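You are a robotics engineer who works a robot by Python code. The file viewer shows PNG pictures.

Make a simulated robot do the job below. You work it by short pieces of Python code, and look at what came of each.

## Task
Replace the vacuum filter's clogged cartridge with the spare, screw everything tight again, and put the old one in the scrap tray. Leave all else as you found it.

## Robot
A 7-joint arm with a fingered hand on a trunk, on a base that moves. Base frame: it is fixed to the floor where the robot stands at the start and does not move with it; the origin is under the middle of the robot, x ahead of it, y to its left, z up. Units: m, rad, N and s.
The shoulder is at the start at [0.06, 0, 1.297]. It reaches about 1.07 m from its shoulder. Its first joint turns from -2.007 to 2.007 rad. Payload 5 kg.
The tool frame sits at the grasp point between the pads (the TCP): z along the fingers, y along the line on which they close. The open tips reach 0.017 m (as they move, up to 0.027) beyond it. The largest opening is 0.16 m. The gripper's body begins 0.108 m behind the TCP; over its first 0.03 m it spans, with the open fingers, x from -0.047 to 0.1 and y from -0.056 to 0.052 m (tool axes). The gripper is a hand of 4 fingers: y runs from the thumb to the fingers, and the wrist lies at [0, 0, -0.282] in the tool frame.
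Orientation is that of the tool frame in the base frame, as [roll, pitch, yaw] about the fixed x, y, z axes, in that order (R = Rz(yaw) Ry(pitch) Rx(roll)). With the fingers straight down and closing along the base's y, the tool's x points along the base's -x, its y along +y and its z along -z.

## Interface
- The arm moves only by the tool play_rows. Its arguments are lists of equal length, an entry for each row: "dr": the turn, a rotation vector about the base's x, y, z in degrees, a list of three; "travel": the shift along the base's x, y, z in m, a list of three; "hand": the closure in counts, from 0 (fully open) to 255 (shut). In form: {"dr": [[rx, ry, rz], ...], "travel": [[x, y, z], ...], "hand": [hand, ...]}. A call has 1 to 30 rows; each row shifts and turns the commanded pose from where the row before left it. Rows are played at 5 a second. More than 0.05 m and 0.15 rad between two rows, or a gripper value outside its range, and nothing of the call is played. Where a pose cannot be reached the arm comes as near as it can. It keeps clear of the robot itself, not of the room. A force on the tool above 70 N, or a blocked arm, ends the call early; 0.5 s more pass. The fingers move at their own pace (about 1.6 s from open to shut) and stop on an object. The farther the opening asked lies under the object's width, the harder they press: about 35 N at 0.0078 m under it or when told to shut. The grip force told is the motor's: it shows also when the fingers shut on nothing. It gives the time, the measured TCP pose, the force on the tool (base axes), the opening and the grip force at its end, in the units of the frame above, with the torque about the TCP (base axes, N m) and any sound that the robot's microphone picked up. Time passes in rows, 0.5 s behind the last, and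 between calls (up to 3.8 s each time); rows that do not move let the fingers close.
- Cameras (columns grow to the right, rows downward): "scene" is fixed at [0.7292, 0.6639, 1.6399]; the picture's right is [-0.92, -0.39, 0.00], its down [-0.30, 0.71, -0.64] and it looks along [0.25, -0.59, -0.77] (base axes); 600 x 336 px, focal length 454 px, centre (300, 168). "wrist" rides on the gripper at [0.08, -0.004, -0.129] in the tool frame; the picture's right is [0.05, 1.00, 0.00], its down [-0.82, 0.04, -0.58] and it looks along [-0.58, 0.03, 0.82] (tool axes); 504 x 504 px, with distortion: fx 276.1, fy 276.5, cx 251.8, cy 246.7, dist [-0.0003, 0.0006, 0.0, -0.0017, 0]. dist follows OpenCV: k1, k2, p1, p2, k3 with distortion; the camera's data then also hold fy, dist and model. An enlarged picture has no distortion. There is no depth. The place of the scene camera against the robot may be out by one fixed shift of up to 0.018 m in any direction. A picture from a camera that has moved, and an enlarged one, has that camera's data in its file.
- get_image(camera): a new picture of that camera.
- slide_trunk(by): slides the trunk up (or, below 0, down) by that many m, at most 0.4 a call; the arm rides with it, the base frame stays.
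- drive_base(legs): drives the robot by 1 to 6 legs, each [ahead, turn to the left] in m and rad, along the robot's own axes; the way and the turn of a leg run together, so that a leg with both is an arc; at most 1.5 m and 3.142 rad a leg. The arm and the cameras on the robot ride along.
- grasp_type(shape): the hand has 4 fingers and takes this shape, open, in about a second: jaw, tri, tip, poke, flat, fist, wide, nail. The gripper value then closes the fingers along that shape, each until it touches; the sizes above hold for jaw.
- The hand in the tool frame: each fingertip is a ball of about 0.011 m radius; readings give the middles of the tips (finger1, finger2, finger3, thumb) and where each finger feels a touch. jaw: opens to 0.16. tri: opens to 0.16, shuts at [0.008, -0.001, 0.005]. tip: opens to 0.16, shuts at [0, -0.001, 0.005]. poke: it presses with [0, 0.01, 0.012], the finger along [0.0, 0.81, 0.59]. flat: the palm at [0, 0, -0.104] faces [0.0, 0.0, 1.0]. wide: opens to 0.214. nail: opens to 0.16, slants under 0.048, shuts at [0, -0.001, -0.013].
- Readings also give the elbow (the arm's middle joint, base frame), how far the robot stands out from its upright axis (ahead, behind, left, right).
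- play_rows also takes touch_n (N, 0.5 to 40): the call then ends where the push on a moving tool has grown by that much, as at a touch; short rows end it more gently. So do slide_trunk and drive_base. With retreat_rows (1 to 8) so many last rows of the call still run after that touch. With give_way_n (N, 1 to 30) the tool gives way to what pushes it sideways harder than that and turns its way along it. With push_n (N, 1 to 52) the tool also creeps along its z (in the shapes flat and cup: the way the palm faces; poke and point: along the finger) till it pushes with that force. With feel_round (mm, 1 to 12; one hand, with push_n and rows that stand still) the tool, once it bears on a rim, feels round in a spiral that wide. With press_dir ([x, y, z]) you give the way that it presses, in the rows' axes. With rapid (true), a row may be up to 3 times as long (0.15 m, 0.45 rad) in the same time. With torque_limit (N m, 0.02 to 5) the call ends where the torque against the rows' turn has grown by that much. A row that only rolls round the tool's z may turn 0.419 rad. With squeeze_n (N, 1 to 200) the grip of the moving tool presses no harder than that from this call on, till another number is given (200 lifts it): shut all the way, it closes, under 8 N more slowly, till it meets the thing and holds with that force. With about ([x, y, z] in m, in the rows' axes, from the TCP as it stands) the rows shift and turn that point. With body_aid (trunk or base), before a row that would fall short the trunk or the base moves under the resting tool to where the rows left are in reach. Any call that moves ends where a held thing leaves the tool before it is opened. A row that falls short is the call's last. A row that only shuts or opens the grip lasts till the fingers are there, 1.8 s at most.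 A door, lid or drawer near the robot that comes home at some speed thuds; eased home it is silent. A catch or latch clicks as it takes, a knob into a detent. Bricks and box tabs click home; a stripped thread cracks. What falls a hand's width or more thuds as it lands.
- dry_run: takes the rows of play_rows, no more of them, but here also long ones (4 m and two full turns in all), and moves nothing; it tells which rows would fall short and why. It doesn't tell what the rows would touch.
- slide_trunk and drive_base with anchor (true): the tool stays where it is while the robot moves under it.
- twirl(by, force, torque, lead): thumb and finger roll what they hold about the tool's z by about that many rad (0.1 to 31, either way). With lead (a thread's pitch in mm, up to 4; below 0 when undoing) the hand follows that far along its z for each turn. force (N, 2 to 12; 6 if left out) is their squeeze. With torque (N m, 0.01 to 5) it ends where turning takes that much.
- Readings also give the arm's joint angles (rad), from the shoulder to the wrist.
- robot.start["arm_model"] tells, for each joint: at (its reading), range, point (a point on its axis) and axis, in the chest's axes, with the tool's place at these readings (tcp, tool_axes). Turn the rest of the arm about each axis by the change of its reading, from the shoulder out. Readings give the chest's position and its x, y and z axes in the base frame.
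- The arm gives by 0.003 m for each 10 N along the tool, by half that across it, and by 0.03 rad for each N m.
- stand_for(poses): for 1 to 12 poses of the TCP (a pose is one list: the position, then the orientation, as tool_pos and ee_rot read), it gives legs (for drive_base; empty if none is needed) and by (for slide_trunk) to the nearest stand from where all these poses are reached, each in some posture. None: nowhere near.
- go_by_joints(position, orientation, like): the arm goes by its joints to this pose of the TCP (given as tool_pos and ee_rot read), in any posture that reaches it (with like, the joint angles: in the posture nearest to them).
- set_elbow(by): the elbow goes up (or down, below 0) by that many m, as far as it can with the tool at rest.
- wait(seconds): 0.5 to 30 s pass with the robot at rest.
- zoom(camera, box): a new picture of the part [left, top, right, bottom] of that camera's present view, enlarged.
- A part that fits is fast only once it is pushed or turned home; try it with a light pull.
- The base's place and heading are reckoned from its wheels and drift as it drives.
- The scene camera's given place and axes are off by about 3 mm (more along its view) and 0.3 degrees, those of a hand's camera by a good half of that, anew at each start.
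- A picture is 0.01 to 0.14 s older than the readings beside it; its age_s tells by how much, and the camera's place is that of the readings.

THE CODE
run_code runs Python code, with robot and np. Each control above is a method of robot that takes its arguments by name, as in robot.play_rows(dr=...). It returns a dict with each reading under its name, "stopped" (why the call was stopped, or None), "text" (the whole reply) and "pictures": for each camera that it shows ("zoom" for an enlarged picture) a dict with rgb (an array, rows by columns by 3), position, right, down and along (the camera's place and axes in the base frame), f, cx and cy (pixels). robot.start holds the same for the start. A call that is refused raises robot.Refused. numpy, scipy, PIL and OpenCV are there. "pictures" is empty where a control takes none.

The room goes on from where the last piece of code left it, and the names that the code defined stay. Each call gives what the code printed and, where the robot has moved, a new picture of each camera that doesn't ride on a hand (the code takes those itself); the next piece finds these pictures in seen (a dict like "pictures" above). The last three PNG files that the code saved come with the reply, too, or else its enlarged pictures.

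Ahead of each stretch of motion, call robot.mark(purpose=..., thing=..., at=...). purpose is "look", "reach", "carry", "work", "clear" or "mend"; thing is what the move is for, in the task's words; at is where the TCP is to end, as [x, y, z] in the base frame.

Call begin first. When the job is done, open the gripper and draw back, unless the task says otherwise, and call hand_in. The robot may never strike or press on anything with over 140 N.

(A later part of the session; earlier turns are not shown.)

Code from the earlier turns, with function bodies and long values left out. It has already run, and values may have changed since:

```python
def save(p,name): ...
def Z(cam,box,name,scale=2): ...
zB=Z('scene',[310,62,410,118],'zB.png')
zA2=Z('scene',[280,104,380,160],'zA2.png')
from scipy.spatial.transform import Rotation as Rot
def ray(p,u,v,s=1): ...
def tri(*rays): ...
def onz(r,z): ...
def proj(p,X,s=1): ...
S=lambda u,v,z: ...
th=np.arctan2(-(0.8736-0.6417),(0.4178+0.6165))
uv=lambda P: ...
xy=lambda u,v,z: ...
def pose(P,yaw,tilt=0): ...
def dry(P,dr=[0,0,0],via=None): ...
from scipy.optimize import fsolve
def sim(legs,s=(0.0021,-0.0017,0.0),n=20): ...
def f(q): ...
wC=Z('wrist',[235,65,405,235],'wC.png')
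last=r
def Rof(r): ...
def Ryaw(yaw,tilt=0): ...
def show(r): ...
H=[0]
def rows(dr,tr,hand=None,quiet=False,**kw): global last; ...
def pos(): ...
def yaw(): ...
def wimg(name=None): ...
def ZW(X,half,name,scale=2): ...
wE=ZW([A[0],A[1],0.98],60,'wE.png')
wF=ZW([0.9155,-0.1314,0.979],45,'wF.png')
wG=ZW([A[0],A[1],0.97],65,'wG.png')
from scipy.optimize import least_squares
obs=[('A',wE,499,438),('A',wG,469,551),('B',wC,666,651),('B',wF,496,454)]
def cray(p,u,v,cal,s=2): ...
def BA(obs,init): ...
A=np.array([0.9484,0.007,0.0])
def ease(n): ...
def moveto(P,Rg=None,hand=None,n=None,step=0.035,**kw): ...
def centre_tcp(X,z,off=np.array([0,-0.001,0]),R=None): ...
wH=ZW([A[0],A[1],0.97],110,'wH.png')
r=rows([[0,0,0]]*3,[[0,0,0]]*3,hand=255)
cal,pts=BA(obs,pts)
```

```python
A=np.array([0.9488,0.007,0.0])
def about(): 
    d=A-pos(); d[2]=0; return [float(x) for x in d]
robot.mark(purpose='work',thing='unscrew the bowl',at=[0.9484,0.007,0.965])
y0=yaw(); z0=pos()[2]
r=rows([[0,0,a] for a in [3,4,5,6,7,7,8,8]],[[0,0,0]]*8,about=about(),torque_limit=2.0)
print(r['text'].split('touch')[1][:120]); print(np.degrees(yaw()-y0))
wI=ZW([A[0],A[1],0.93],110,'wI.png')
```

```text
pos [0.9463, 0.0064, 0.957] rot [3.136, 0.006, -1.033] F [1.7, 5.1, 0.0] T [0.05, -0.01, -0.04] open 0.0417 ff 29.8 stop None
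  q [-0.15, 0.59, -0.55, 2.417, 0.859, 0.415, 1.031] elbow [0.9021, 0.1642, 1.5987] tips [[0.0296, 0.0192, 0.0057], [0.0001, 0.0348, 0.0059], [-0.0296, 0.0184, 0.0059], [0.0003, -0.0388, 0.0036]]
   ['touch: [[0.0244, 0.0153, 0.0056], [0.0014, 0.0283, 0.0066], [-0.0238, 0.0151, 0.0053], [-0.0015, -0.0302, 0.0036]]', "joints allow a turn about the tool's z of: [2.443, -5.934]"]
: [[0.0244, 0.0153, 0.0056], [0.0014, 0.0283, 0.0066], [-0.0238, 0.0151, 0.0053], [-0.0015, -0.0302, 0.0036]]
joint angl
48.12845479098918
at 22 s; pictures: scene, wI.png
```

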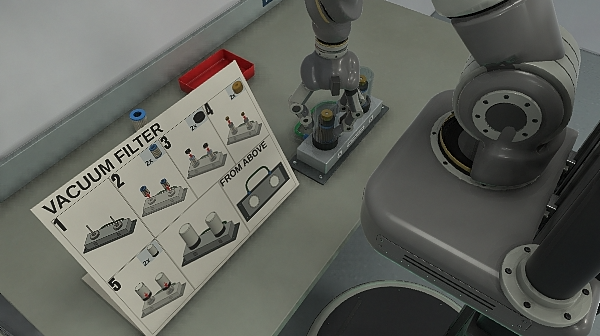

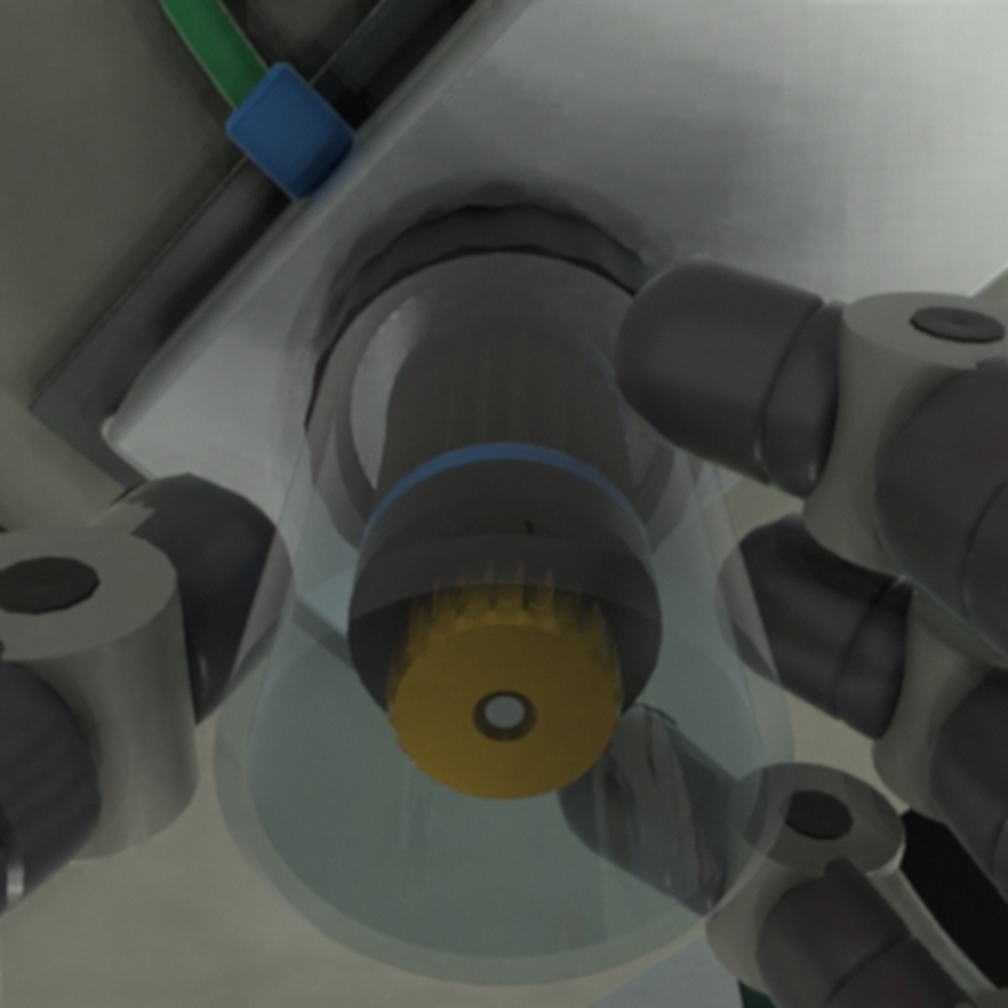

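```python
turnlog=[(0,z0),(48.1,pos()[2])]
n=30
F=np.array(last['contact_force']); corr=np.array([F[0],F[1],0])*0.00015
tr=[corr/3]*3+[[0,0,0]]*(n-3)
r=rows([[0,0,8.2]]*n,tr,about=about(),push_n=2.5,press_dir=[0,0,1])
print(r['text'])
zs1=Z('scene',[280,104,380,160],'zs1.png')
```

```text
pos [0.9468, 0.0072, 0.959] rot [3.138, -0.004, -3.027] F [-2.6, -3.3, -3.7] T [0.02, -0.01, -0.06] open 0.0418 ff 30.0 stop None
  q [0.691, 0.538, 0.346, 2.414, -0.754, 0.328, -1.721] elbow [0.8115, 0.0262, 1.6088] tips [[0.0299, 0.0186, 0.0067], [0.0001, 0.0348, 0.0059], [-0.0304, 0.0169, 0.0055], [0.0003, -0.0388, 0.0036]]
   ['touch: [[0.0239, 0.0151, 0.0056], [0.0008, 0.0273, 0.0058], [-0.0227, 0.015, 0.0046], [-0.0021, -0.0297, 0.0041]]', "joints allow a turn about the tool's z of: [6.283, -1.571]"]
clock: 28.6
tool_pos: [0.9468, 0.0072, 0.959]
ee_rot: [3.138, -0.004, -3.027]
contact_force: [-2.6, -3.3, -3.7]
torque: [0.02, -0.01, -0.06]
opening: 0.0418
finger_force: 30.0
shape: jaw
fingertips: [[0.0299, 0.0186, 0.0067], [0.0001, 0.0348, 0.0059], [-0.0304, 0.0169, 0.0055], [0.0003, -0.0388, 0.0036]]
touch: [[0.0239, 0.0151, 0.0056], [0.0008, 0.0273, 0.0058], [-0.0227, 0.015, 0.0046], [-0.0021, -0.0297, 0.0041]]
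joint angles: [0.691, 0.538, 0.346, 2.414, -0.754, 0.328, -1.721]
elbow: [0.8115, 0.0262, 1.6088]
joints allow a turn about the tool's z of: [6.283, -1.571]
trunk travel left (down, up): [-0.906, 0.084]
robot x, y, heading: [0.6006, 0.2105, -0.214]
stands out: [0.441, 0.302, 0.345, 0.345]
chest position: [0.6015, 0.2099, 1.2963]
chest axes: [[0.9773, -0.2119, -0.0001], [0.2119, 0.9773, 0.0006], [-0.0001, -0.0006, 1.0]]
at 29 s; pictures: scene, zs1.png
```

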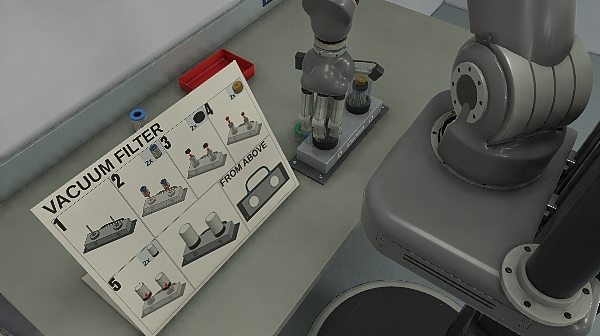

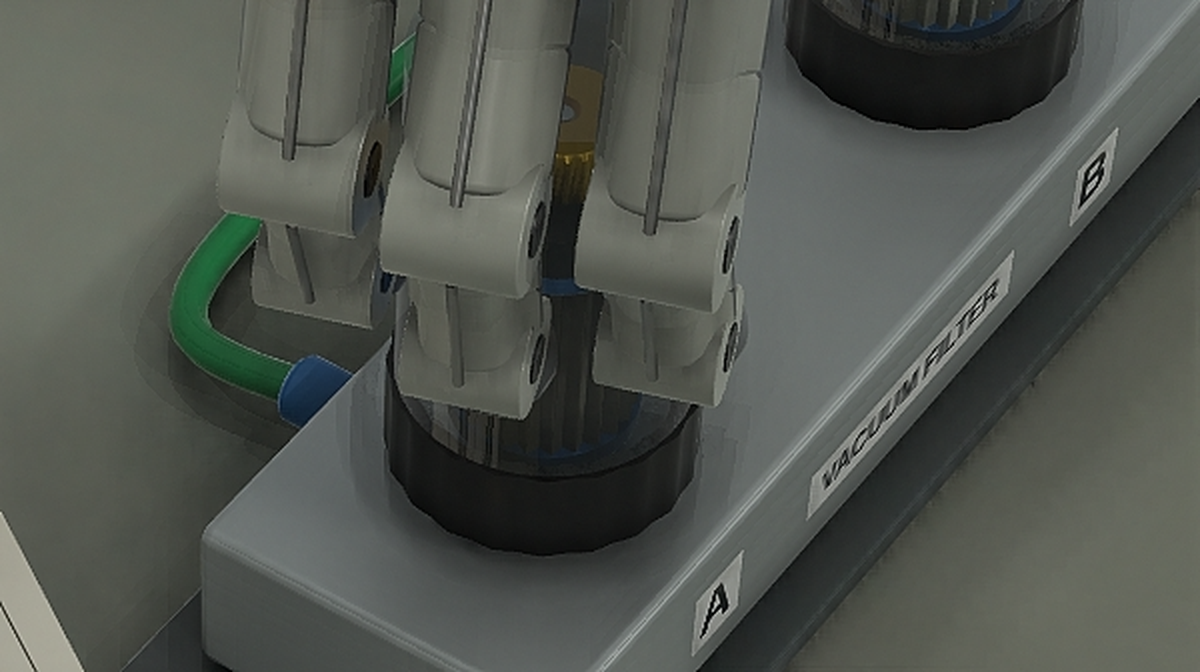

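```python
turnlog.append((294,pos()[2]))
def corr_rows(n,k=0.00013):
    F=np.array(last['contact_force']); c=np.array([F[0],F[1],0])*k
    m=min(3,n); return [c/m]*m+[np.zeros(3)]*(n-m)
n=10
r=rows([[0,0,8.2]]*n,corr_rows(n),about=about(),push_n=2.5,press_dir=[0,0,1])
turnlog.append((376,pos()[2]))
```

```text
pos [0.9472, 0.0068, 0.9577] rot [3.133, 0.0, -1.596] F [-6.7, 1.1, -0.2] T [-0.03, 0.12, -0.04] open 0.0411 ff 29.9 stop None
  q [0.944, 0.609, 0.614, 2.41, -1.134, 0.468, -2.887] elbow [0.7796, -0.0204, 1.5942] tips [[0.0299, 0.0198, 0.0059], [0.0005, 0.0358, 0.0054], [-0.03, 0.0179, 0.0057], [-0.0003, -0.0379, 0.0034]]
   ['touch: [[0.025, 0.0154, 0.0052], [0.0012, 0.0289, 0.0058], [-0.0229, 0.0173, 0.0057], [-0.001, -0.0287, 0.0041]]', "joints allow a turn about the tool's z of: [6.283, -0.175]"]
at 31 s; pictures: scene
```

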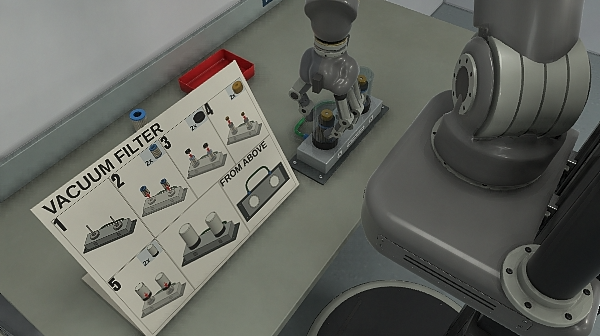

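```python
def rewind(deg,open_c,target=None):
    n=int(np.ceil(abs(deg)/22.5))+1
    w=np.ones(n); w[0]=.5; w[-1]=.5; w/=w.sum()
    return rows([[0,0,0]]+[[0,0,deg*k] for k in w],[[0,0,0]]*(n+1),hand=open_c)
robot.mark(purpose='work',thing='unscrew the bowl',at=[0.9484,0.007,0.96])
r=rewind(-430,120)
wJ=ZW([A[0],A[1],0.95],110,'wJ.png')
```

```text
pos [0.9508, 0.0071, 0.9616] rot [-3.139, -0.001, -2.823] F [0.3, 1.0, -0.5] T [0.01, 0.01, -0.03] open 0.085 ff 0.0 stop None
  q [-0.506, 0.789, -0.935, 2.41, 1.114, 0.733, 2.491] elbow [0.9471, 0.2535, 1.5522] tips [[0.0299, 0.0537, 0.006], [-0.0006, 0.0532, 0.0063], [-0.0294, 0.0531, 0.0057], [-0.0001, -0.0554, 0.0042]]
   ["joints allow a turn about the tool's z of: [0.698, -6.283]"]
at 37 s; pictures: scene, wJ.png
```

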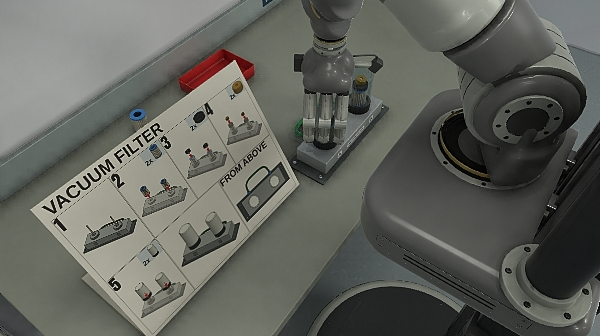

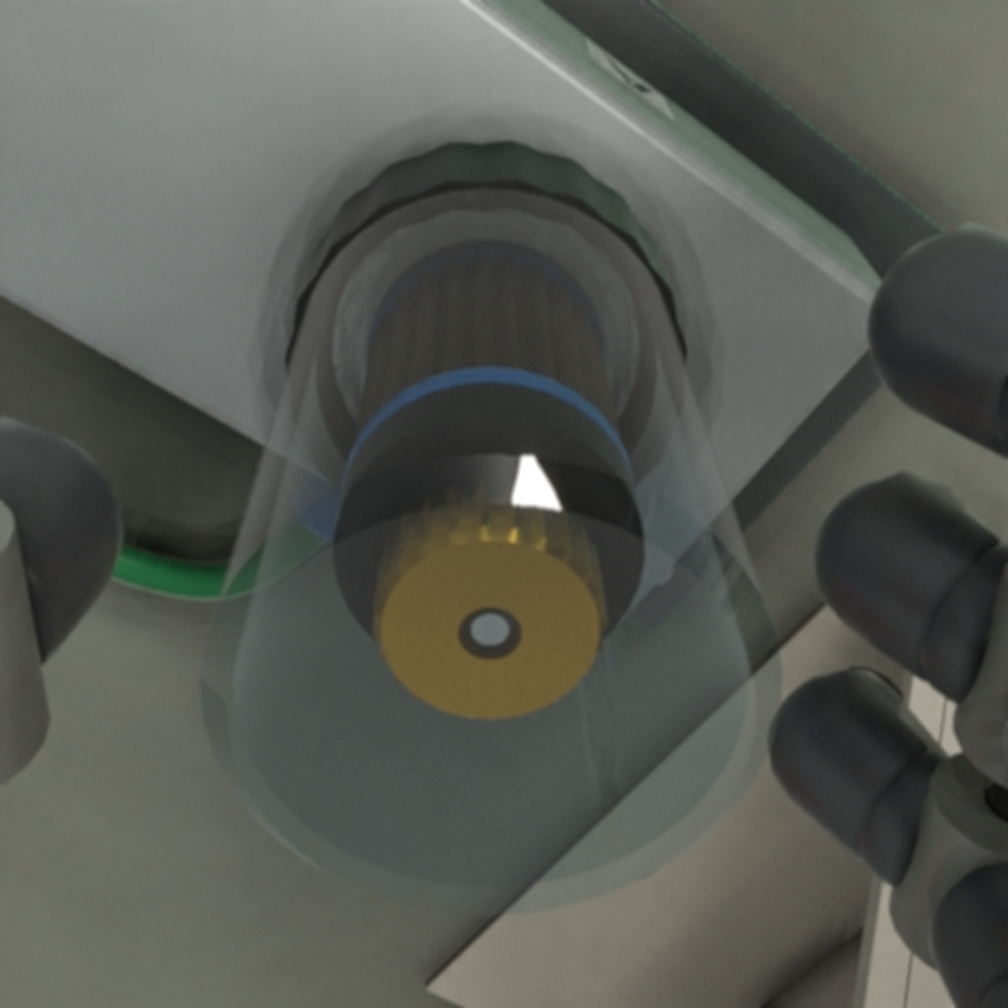

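```python
obs+= [('A',wI,505,715),('A',wJ,490,633)]
cal,pts=BA(obs,pts)
d=centre_tcp(A,pos()[2],np.array([0,-0.0015,0]))-pos()
r=rows([[0,0,0]]*7,[d]+[[0,0,0]]*6,hand=[135]+[255]*6)
z1_=pos()[2]
n=22
r=rows([[0,0,8.2]]*n,corr_rows(n),about=about(),push_n=2.5,press_dir=[0,0,1])
turnlog.append((376+8.2*n,pos()[2]))
zs1=Z('scene',[280,104,380,160],'zs1.png')
```

```text
cal [-0.0009  0.0007 -0.     -0.0033 -0.0039 -0.001 ] [0.0006 0.0004 0.0015 0.0023 0.0024 0.0024] cost 8.237155737464612
A [0.9484 0.0064 0.9801] [0.0002 0.0003 0.0017]
B [ 0.9176 -0.1294  0.9799] [0.0003 0.0003 0.0017]
pos [0.9486, 0.0082, 0.9596] rot [-3.14, -0.001, -2.817] F [-0.5, -0.8, -0.5] T [0.0, 0.02, 0.03] open 0.0415 ff 29.7 stop None
  q [-0.506, 0.784, -0.934, 2.419, 1.119, 0.728, 2.478] elbow [0.9439, 0.2491, 1.5542] tips [[0.0302, 0.0224, 0.0058], [-0.0002, 0.0367, 0.0061], [-0.0306, 0.0193, 0.0052], [0.0004, -0.0399, 0.0038]]
   ['mean force: [-0.14, 0.19, 0.31]', 'touch: [[0.0223, 0.0184, 0.0059], [0.0004, 0.0285, 0.0069], [-0.0227, 0.0147, 0.0065], [0.0004, -0.0281, 0.0041]]', "joints allow a turn about the tool's z of: [0.698, -6.283]"]
pos [0.9464, 0.0054, 0.9604] rot [3.139, -0.002, 0.339] F [-4.5, 4.8, -3.2] T [-0.01, -0.02, -0.01] open 0.0398 ff 29.8 stop None
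  q [0.152, 0.511, -0.23, 2.423, 0.407, 0.281, 0.131] elbow [0.8623, 0.1091, 1.6155] tips [[0.0301, 0.0198, 0.0063], [-0.0002, 0.0367, 0.0061], [-0.0303, 0.0179, 0.0063], [-0.0001, -0.0376, 0.0042]]
   ['touch: [[0.0234, 0.0158, 0.0056], [0.0002, 0.0279, 0.0058], [-0.0236, 0.0134, 0.0051], [-0.0004, -0.0286, 0.0042]]', "joints allow a turn about the tool's z of: [3.84, -4.538]"]
at 45 s; pictures: scene, zs1.png
```

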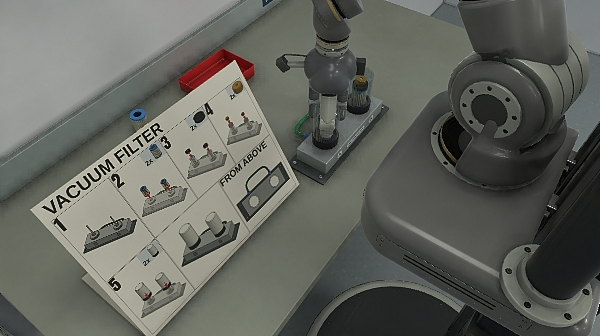

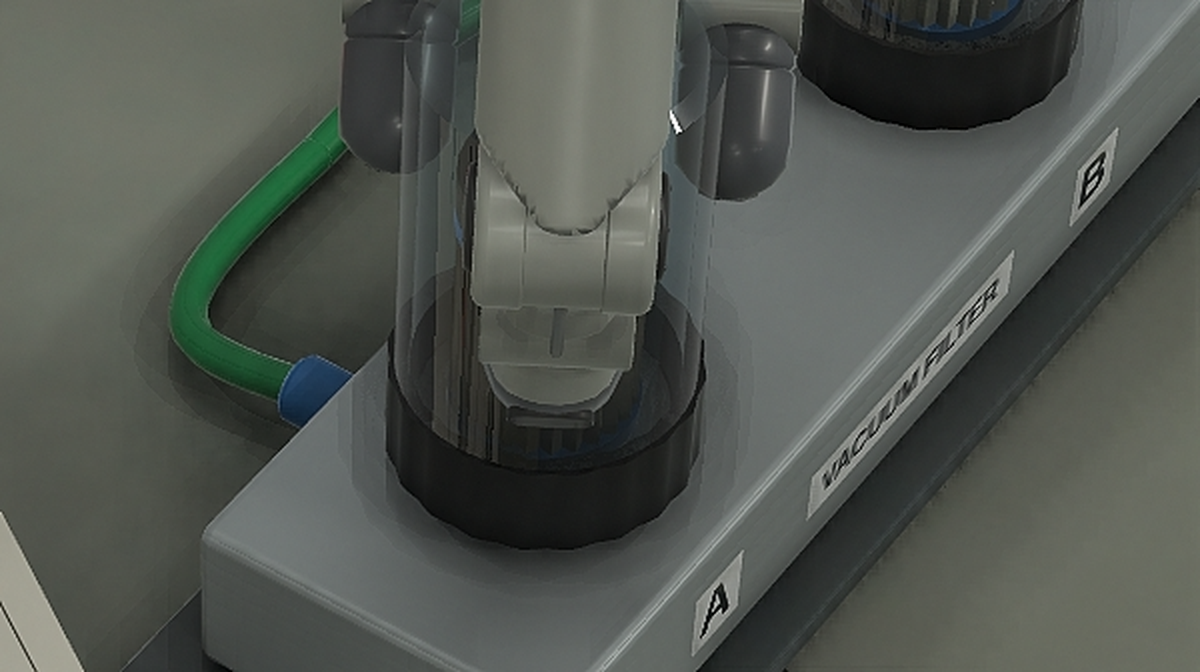

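```python
n=30
r=rows([[0,0,8.2]]*n,corr_rows(n,0.0001),about=about(),push_n=2.5,press_dir=[0,0,1])
turnlog.append((556+8.2*n,pos()[2]))
zs1=Z('scene',[280,104,380,160],'zs1.png')
```

```text
pos [0.9482, 0.0079, 0.9622] rot [3.134, -0.002, -1.657] F [-5.2, -6.9, -0.1] T [0.02, 0.11, -0.05] open 0.0391 ff 29.9 stop None
  q [0.937, 0.593, 0.611, 2.416, -1.112, 0.464, -2.841] elbow [0.7799, -0.017, 1.5987] tips [[0.0296, 0.0211, 0.006], [-0.0002, 0.0367, 0.0061], [-0.0301, 0.0169, 0.0059], [-0.0001, -0.0376, 0.0042]]
   ['touch: [[0.0234, 0.017, 0.0056], [-0.0005, 0.0284, 0.0062], [-0.0241, 0.0136, 0.0054], [-0.0002, -0.0266, 0.004]]', "joints allow a turn about the tool's z of: [6.283, -0.175]"]
at 51 s; pictures: scene, zs1.png
```

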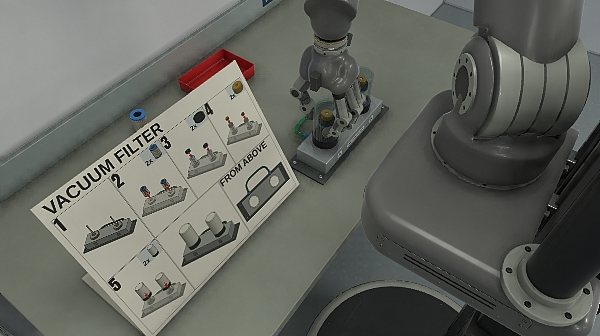

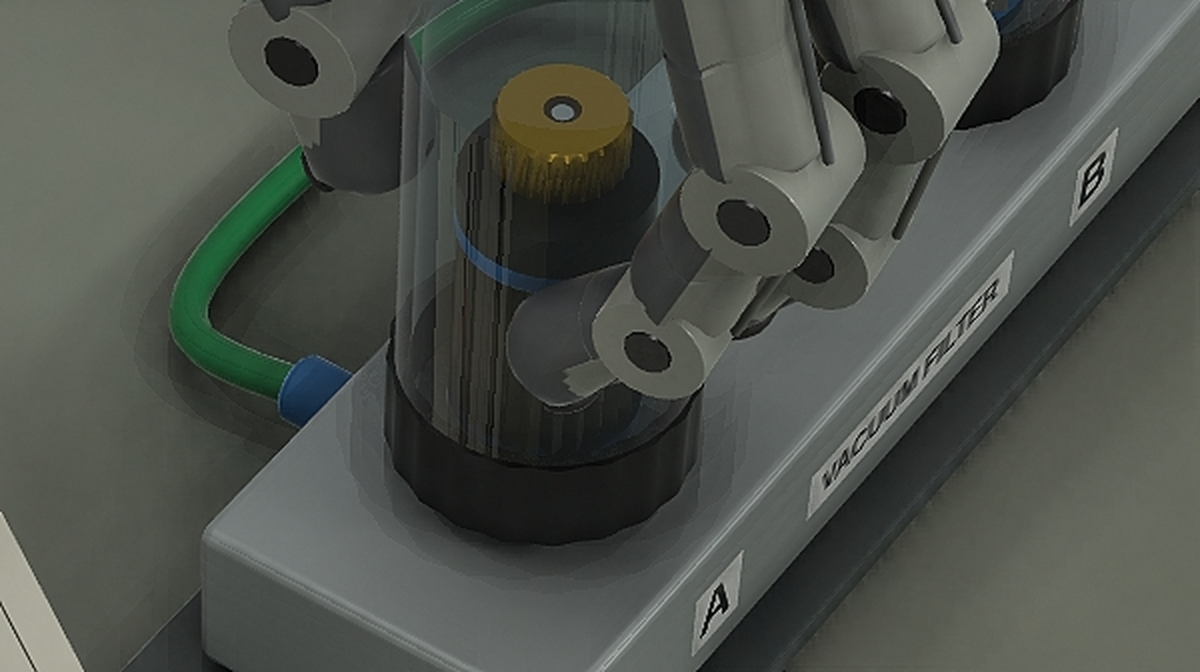

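```python
r=rewind(-430,120)
d=centre_tcp(A,0.961,np.array([0,-0.0015,0]))-pos()
r=rows([[0,0,0]]*7,[d]+[[0,0,0]]*6,hand=[135]+[255]*6)
n=20
r=rows([[0,0,8.2]]*n,corr_rows(n),about=about(),push_n=2.5,press_dir=[0,0,1])
turnlog.append((802+8.2*n,pos()[2]))
zs1=Z('scene',[280,104,380,160],'zs1.png')
```

```text
pos [0.9492, 0.0101, 0.9634] rot [3.138, 0.001, -2.877] F [-0.6, 0.0, 0.0] T [0.01, 0.0, 0.01] open 0.0853 ff 0.1 stop None
  q [-0.527, 0.789, -0.953, 2.419, 1.112, 0.749, 2.545] elbow [0.9439, 0.2568, 1.5557] tips [[0.0299, 0.0524, 0.0055], [0.0003, 0.0528, 0.0059], [-0.0299, 0.053, 0.006], [0.0011, -0.0556, 0.0034]]
   ["joints allow a turn about the tool's z of: [0.698, -6.283]"]
pos [0.9476, 0.0084, 0.9593] rot [3.139, 0.001, -2.877] F [0.0, -0.7, 0.3] T [0.06, 0.04, 0.06] open 0.0428 ff 30.5 stop None
  q [-0.515, 0.794, -0.942, 2.417, 1.124, 0.745, 2.529] elbow [0.9476, 0.251, 1.5508] tips [[0.0298, 0.0217, 0.0056], [-0.0002, 0.0356, 0.006], [-0.0295, 0.0168, 0.0062], [0.0004, -0.039, 0.0037]]
   ['mean force: [-0.13, 0.62, 0.3]', 'touch: [[0.025, 0.0161, 0.0058], [0.0008, 0.0278, 0.0061], [-0.0239, 0.0122, 0.0058], [0.0023, -0.0295, 0.0038]]', "joints allow a turn about the tool's z of: [0.698, -6.283]"]
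pos [0.9446, 0.0063, 0.9601] rot [3.132, 0.005, -0.012] F [-11.1, 1.2, -1.8] T [-0.12, -0.04, -0.06] open 0.0411 ff 30.0 stop None
  q [0.052, 0.525, -0.33, 2.419, 0.532, 0.311, 0.358] elbow [0.8733, 0.1239, 1.6117] tips [[0.0298, 0.0217, 0.0056], [-0.0002, 0.0356, 0.006], [-0.0294, 0.016, 0.0064], [0.0003, -0.0378, 0.004]]
   ['touch: [[0.0255, 0.0157, 0.006], [-0.0008, 0.0279, 0.0057], [-0.0251, 0.0114, 0.0061], [0.0017, -0.0288, 0.0044]]', "joints allow a turn about the tool's z of: [3.491, -4.887]"]
at 65 s; pictures: scene, zs1.png
```

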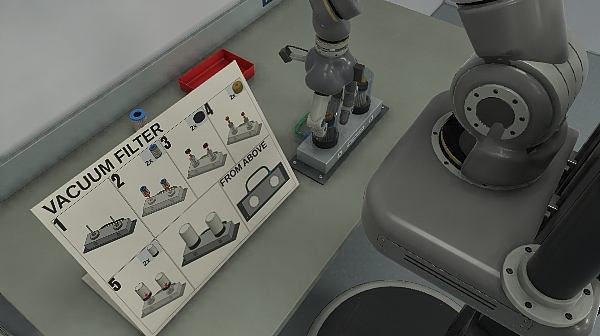

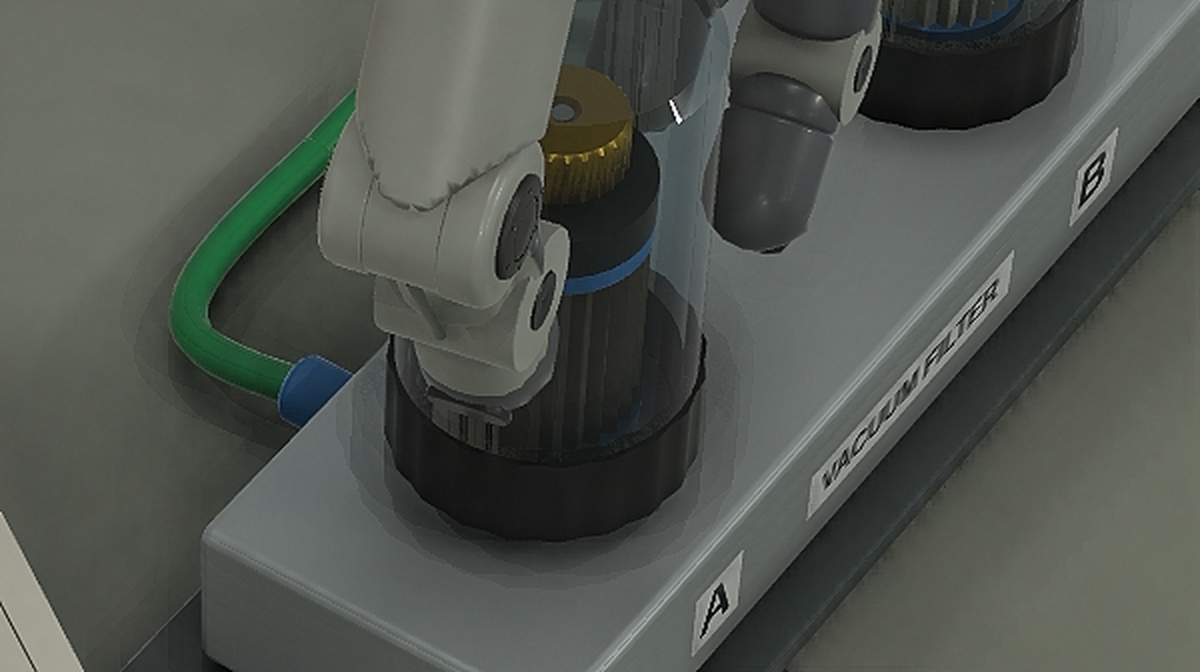

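```python
n=30
r=rows([[0,0,8.2]]*n,corr_rows(n,0.00015),about=[0.002,0.001,0.0],push_n=3,press_dir=[0,0,1])
turnlog.append((966+8.2*n,pos()[2]))
zs1=Z('scene',[280,104,380,160],'zs1.png')
```

```text
pos [0.9483, 0.0094, 0.9724] rot [3.139, -0.003, -1.999] F [0.2, -0.1, -0.5] T [-0.01, 0.0, 0.01] open 0.0403 ff 30.0 stop None
  q [0.915, 0.548, 0.592, 2.421, -1.0, 0.45, -2.585] elbow [0.7775, 0.0004, 1.6115] tips [[0.0301, 0.0217, 0.0055], [-0.0004, 0.0351, 0.0053], [-0.0299, 0.0153, 0.0069], [-0.0003, -0.0381, 0.0043]]
   ['touch: [[0.0254, 0.0154, 0.0055], [-0.0014, 0.0276, 0.006], [-0.0239, 0.0109, 0.0056], [0.0025, -0.0296, 0.0041]]', "joints allow a turn about the tool's z of: [6.283, -0.524]"]
at 71 s; pictures: scene, zs1.png
```

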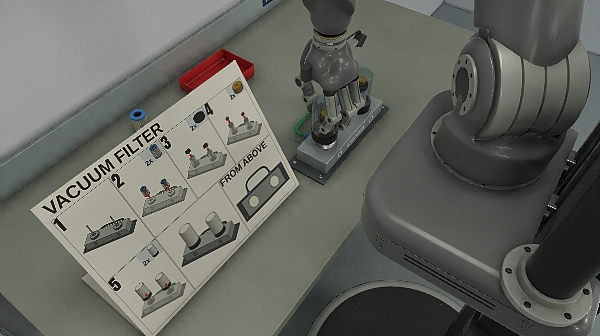

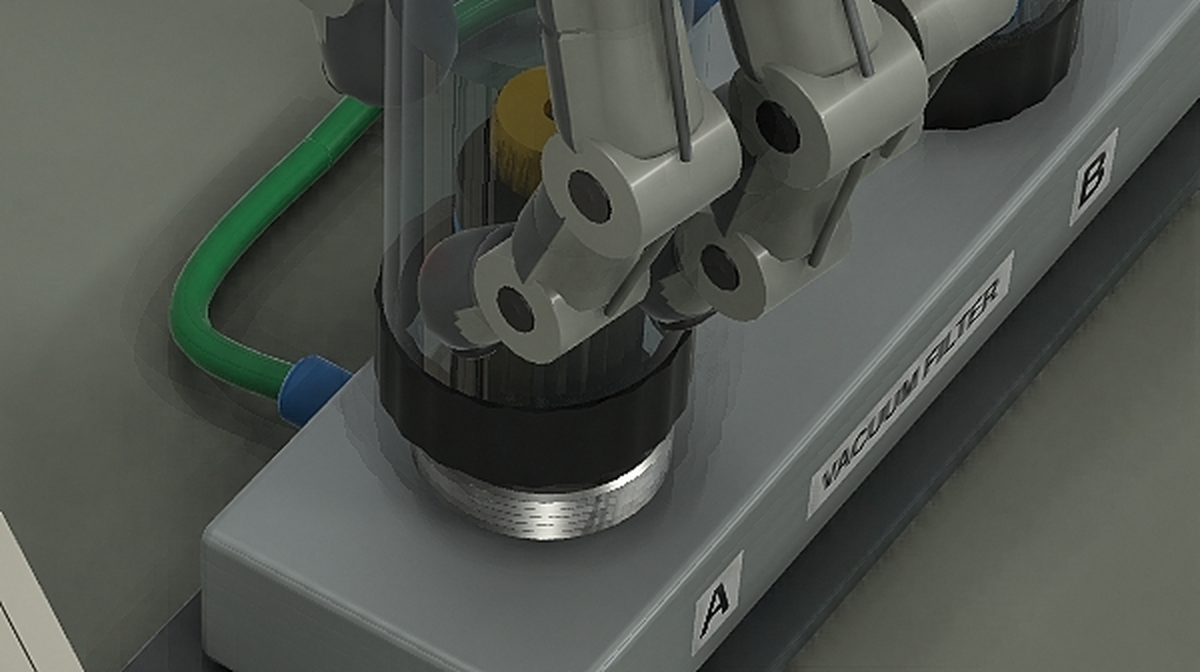

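```python
def path(pts,yaw1=None,hand=None,vmax=0.04,tilt1=0.0,rot_from=0.0,rot_to=1.0,blend=0.03,n=None,dry=False,**kw):
    """smooth path through corner points (rounded), eased; turn spread between rot_from..rot_to of the way"""
    P=[pos()]+[np.array(p,float) for p in pts]
    dense=[P[0]]
    for i in range(1,len(P)-1):
        a,b,c=P[i-1],P[i],P[i+1]
        l1=min(blend,np.linalg.norm(b-a)/2); l2=min(blend,np.linalg.norm(c-b)/2)
        p0=b+(a-b)/np.linalg.norm(a-b)*l1; p2=b+(c-b)/np.linalg.norm(c-b)*l2
        for t in np.linspace(0,1,9): dense.append((1-t)**2*p0+2*t*(1-t)*b+t*t*p2)
    dense.append(P[-1]); dense=np.array(dense)
    s=np.r_[0,np.cumsum(np.linalg.norm(np.diff(dense,axis=0),axis=1))]; L=s[-1]
    Rc=Rof(last); y0=yaw()
    dy=0.0 if yaw1 is None else yaw1   # yaw1 = CHANGE of yaw in rad
    Rg=Ryaw(y0+dy,tilt1)
    res=(Rot.from_euler('z',-dy)*Rg*Rc.inv()).as_rotvec()
    def build(n):
        v=np.minimum(np.minimum((np.arange(n)+.7)/3.0,(n-np.arange(n)-.3)/3.0),1.0); f=np.r_[0,np.cumsum(v)]/v.sum()
        X=np.stack([np.interp(f*L,s,dense[:,k]) for k in range(3)],1)
        g=np.clip((f-rot_from)/(rot_to-rot_from),0,1)
        Rs=[Rot.from_euler('z',dy*k)*Rot.from_rotvec(res*k)*Rc for k in g]
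        dr=np.array([(b*a.inv()).as_rotvec() for a,b in zip(Rs[:-1],Rs[1:])])
        return np.diff(X,axis=0),dr,g[1:]
    m=n or 3
    while True:
        tr,dr,g=build(m)
        if np.linalg.norm(tr,axis=1).max()<=vmax and np.linalg.norm(dr,axis=1).max()<=0.147: break
        m+=1
    h1=H[0] if hand is None else hand
    hs=H[0]+(h1-H[0])*g
    if dry:
        print(m,robot.dry_run(dr=np.degrees(dr)[:30].tolist(),travel=tr[:30].tolist(),hand=[int(h) for h in hs[:30]])['text']); return
    assert m<=30,m
    return rows(np.degrees(dr),tr,hand=hs,**kw)
def down(dz,touch=3,step=0.003,**kw):
    n=int(np.ceil(abs(dz)/step)); return rows([[0,0,0]]*n,[[0,0,-dz/n]]*n,touch_n=touch,**kw)
BOWL=xy(1.06,-0.16,0)
robot.mark(purpose='carry',thing='bowl',at=[float(BOWL[0]),float(BOWL[1]),0.915])
p=pos()+[-0.002,-0.001,0]
pts_=[[p[0],p[1],0.985],[p[0],p[1],1.095],list(xy(1.06,0.05,1.085)),[BOWL[0],BOWL[1],1.03],[BOWL[0],BOWL[1],0.928]]
dyaw=th-yaw(); print(dyaw)
path(pts_,dyaw,rot_from=0.18,rot_to=0.85,dry=True)
r=path(pts_,dyaw,rot_from=0.18,rot_to=0.85,vmax=0.035)
r=down(0.024,touch=4)
w6=wimg('w6.png')
zs2=Z('scene',[280,104,380,160],'zs2.png')
```

```text
-1.363154664482977
19 every row is in reach
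fingertips at the last pose, as now bent (base frame): [[0.977, -0.361, 0.923], [1.009, -0.354, 0.923], [1.034, -0.38, 0.922], [0.993, -0.426, 0.925]]
pos [1.0016, -0.3883, 0.9288] rot [3.139, 0.001, 2.917] F [0.5, 0.5, -0.9] T [-0.02, -0.05, -0.02] open 0.0406 ff 29.8 stop None
  q [1.114, 1.147, 0.503, 1.222, -0.873, 1.07, -2.353] elbow [0.7691, -0.1513, 1.4229] tips [[0.0301, 0.0217, 0.0055], [-0.0004, 0.0351, 0.0053], [-0.0299, 0.0153, 0.0071], [-0.0003, -0.0381, 0.0043]]
   ['touch: [[0.0256, 0.0145, 0.0056], [-0.0013, 0.0272, 0.0059], [-0.0244, 0.01, 0.0066], [0.0014, -0.0298, 0.0037]]', "joints allow a turn about the tool's z of: [6.283, -0.698]"]
pos [1.002, -0.3896, 0.9125] rot [3.139, 0.003, 2.917] F [0.0, -0.5, 2.3] T [0.03, -0.05, 0.0] open 0.0407 ff 30.4 stop stopped in row 8: the force on the tool changed by as much as was asked; the commanded pose now lies on the row's line, as far along as the tool got
  q [1.121, 1.176, 0.515, 1.215, -0.897, 1.054, -2.335] elbow [0.7634, -0.1563, 1.411] tips [[0.0301, 0.0217, 0.0055], [0.0, 0.0353, 0.0054], [-0.03, 0.0149, 0.0061], [-0.0003, -0.0381, 0.0043]]
   ['touch: [[0.0262, 0.0152, 0.0058], [-0.0017, 0.0274, 0.0055], [-0.0247, 0.0099, 0.0058], [0.0017, -0.0303, 0.0036]]', "joints allow a turn about the tool's z of: [6.283, -0.698]", "stopped in row 8: the force on the tool changed by as much as was asked; the commanded pose now lies on the row's line, as far along as the tool got"]
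at 78 s; pictures: scene, w6.png, zs2.png
```

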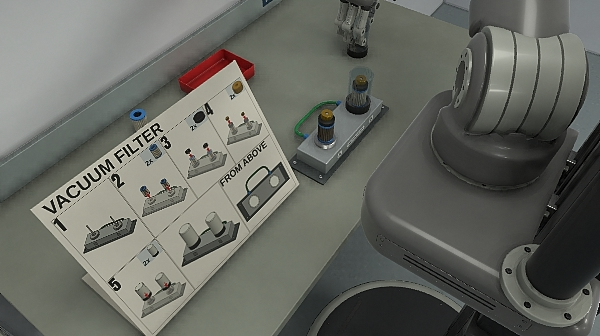

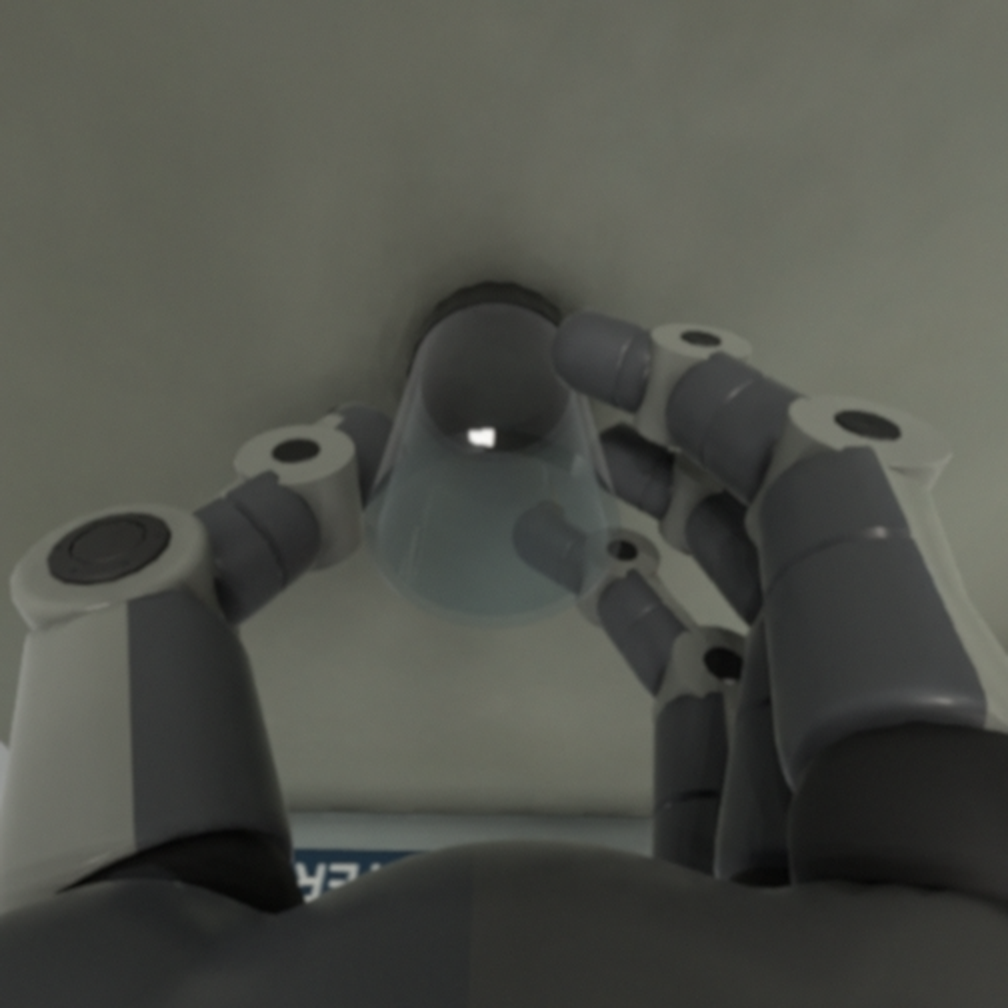

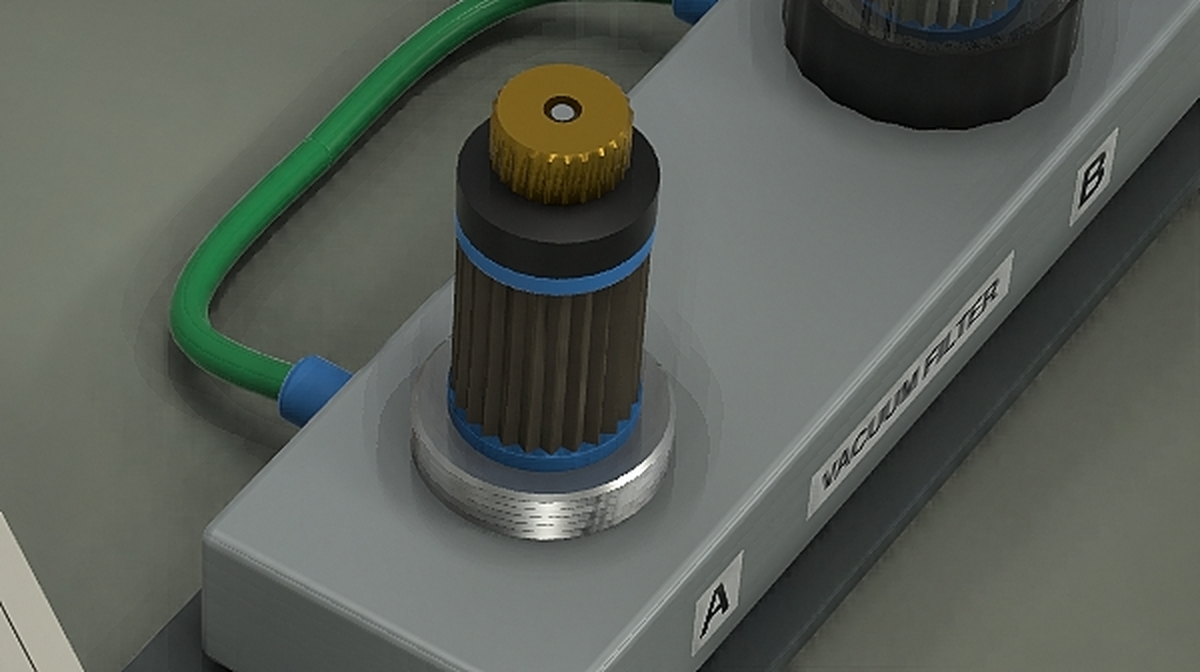

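```python
BOWLpose=(pos(),Rof(last)); wBowl=ZW(pos()+[0,0,-0.03],110,'wBowl.png')
# stack heights from the scene picture, tied to the nut top found by the wrist camera
NA=np.array([0.9484,0.0064,0.980]); NB=np.array([0.9176,-0.1294,0.980])
def sres(s):
    out=list(s/0.01)
    for X,p,u,v in [(NA,zA2,562,109),(NB,zB,614,195)]:
        o,d=ray(p,u,v,2); out+=list(np.cross(X-o-s,d)/0.0004)
    return out
sh=least_squares(sres,np.zeros(3)).x; print('scene shift',sh,np.round(sres(sh),2))
def sproj(p,X): return proj(p,np.array(X)-sh,2)
def circ(p,c,rad,z,s=2,shift=True):
    a=np.linspace(0,2*np.pi,360)
    return np.array([proj(p,np.array([c[0]+rad*np.cos(t),c[1]+rad*np.sin(t),z])-(sh if shift else 0),s) for t in a])
def fitc(p,c,width,vlow):
    f=lambda q:(lambda C:[np.ptp(C[:,0])-width,C[:,1].max()-vlow])(circ(p,c,q[0],q[1]))
    return fsolve(f,[0.015,0.95])
for nm,w,vl in [('nut top',140,156),('nut bot',141,204),('cap top',203,243),('cap bot',201,279),('blue bot',200,296),('cart bot',192,471),('boss top',263,495),('boss bot',261,541)]:
    print(nm,fitc(zs2,NA,w,vl))
robot.mark(purpose='clear',thing='bowl',at=[1.002,-0.39,1.02])
r=rows([[0,0,0]],[[0,0,0]],hand=115)
robot.mark(purpose='reach',thing='knurled nut',at=[0.9484,0.0064,0.975])
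p=pos()
r=path([[p[0],p[1],1.035],list(xy(0.96,0.13,1.05))],np.radians(8),rot_from=0.3,blend=0.05,hand=60)
r=robot.grasp_type(shape='nail'); last=r; H[0]=0; show(r)
w7=wimg('w7.png')
```

```text
scene shift [ 0.0039  0.0024 -0.0056] [ 0.39  0.24 -0.56 -0.26 -0.53  0.44  0.26  0.48 -0.51]
nut top [0.0121 0.9807]
nut bot [0.0123 0.9694]
cap top [0.0178 0.9654]
cap bot [0.0178 0.9565]
blue bot [0.0177 0.9523]
cart bot [0.0176 0.9071]
boss top [0.0242 0.9077]
boss bot [0.0242 0.8953]
pos [1.0021, -0.3895, 0.9122] rot [3.139, 0.001, 2.917] F [0.1, 0.6, 0.3] T [-0.03, -0.02, 0.02] open 0.089 ff 0.0 stop None
  q [1.119, 1.178, 0.515, 1.213, -0.899, 1.056, -2.335] elbow [0.7634, -0.1563, 1.411] tips [[0.0303, 0.0533, 0.0063], [-0.0005, 0.0552, 0.0065], [-0.0301, 0.0537, 0.0065], [-0.0001, -0.0572, 0.0035]]
   ['mean force: [-0.16, -0.03, 0.44]', "joints allow a turn about the tool's z of: [6.283, -0.698]"]
pos [0.9647, -0.0829, 1.0506] rot [-3.137, 0.0, 3.055] F [0.0, -1.2, 0.6] T [-0.03, -0.03, -0.03] open 0.1218 ff 0.1 stop None
  q [1.182, 0.463, 0.738, 2.227, -0.731, 0.733, -1.932] elbow [0.7192, 0.0072, 1.6299] tips [[0.0305, 0.071, 0.0076], [0.0007, 0.0711, 0.0063], [-0.0296, 0.0716, 0.007], [0.0001, -0.0732, 0.0053]]
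   ["joints allow a turn about the tool's z of: [6.283, -1.222]"]
pos [0.9647, -0.0827, 1.0506] rot [-3.139, 0.0, 3.055] F [1.2, 0.5, -0.5] T [0.0, -0.01, 0.01] open 0.1581 ff 0.0 stop None
  q [1.182, 0.464, 0.74, 2.227, -0.731, 0.735, -1.936] elbow [0.7192, 0.0072, 1.6299] tips [[0.0297, 0.1226, -0.0141], [0.0, 0.0908, 0.0067], [-0.0298, 0.1211, -0.0123], [-0.0001, -0.0908, 0.0044]]
at 83 s; pictures: scene, wBowl.png, w7.png
```

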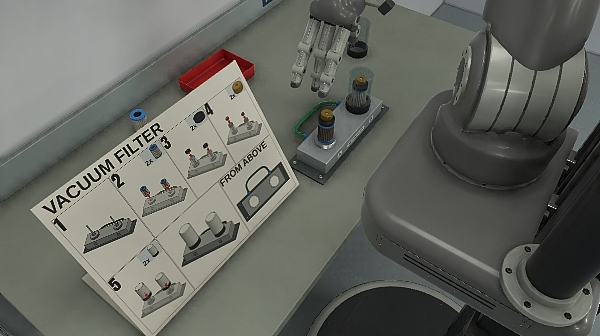

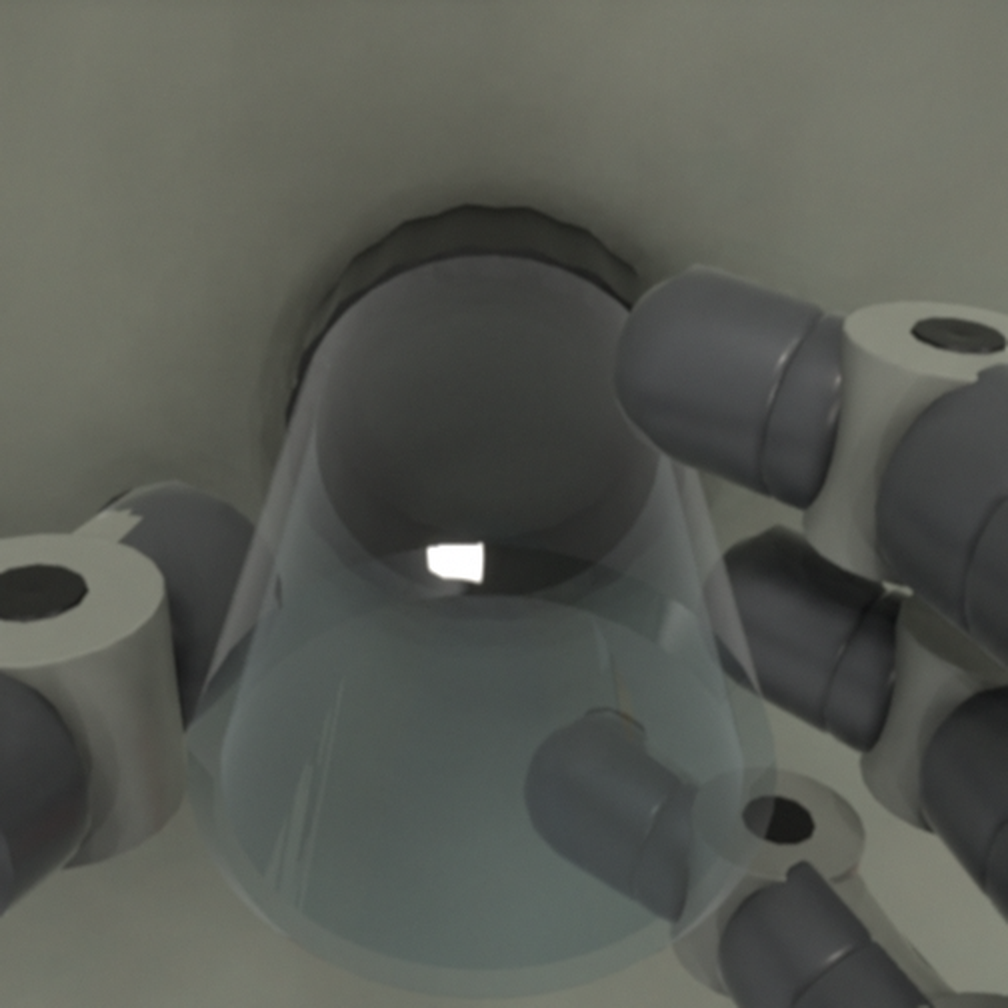

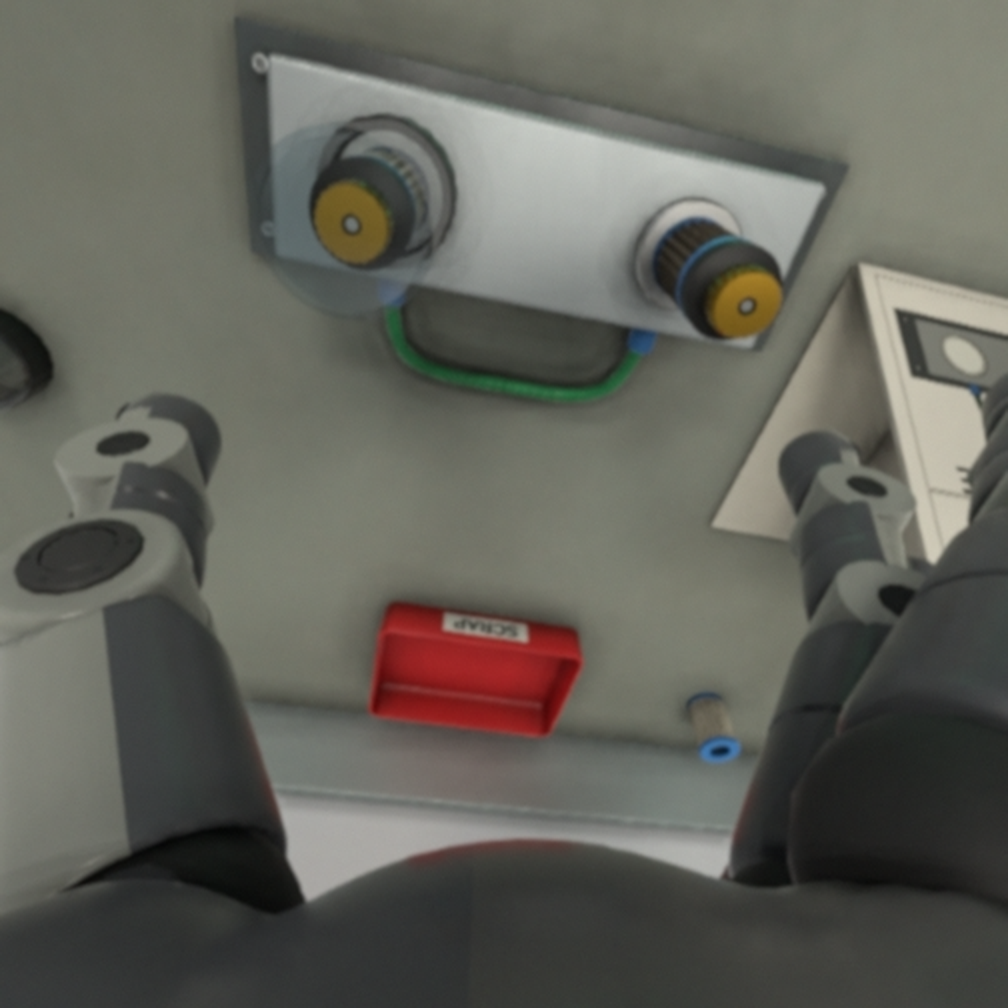

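```python
wK=ZW(NA,42,'wK.png'); wL=ZW(NB,42,'wL.png'); wS=ZW([1.386,0.095,0.88],42,'wS.png'); wT2=Z('wrist',[175,275,305,405],'wT2.png'); wT2['R']=Rof(last)
from PIL import Image
im=Image.new('RGB',(1400,1400))
for i,nm in enumerate(['wK.png','wL.png','wS.png','wT2.png']): pass
Image.open('wK.png').save('a1.png'); Image.open('wL.png').save('a2.png'); Image.open('wS.png').save('a3.png')
```

```text
at 83 s; pictures: a1.png, a2.png, a3.png
```

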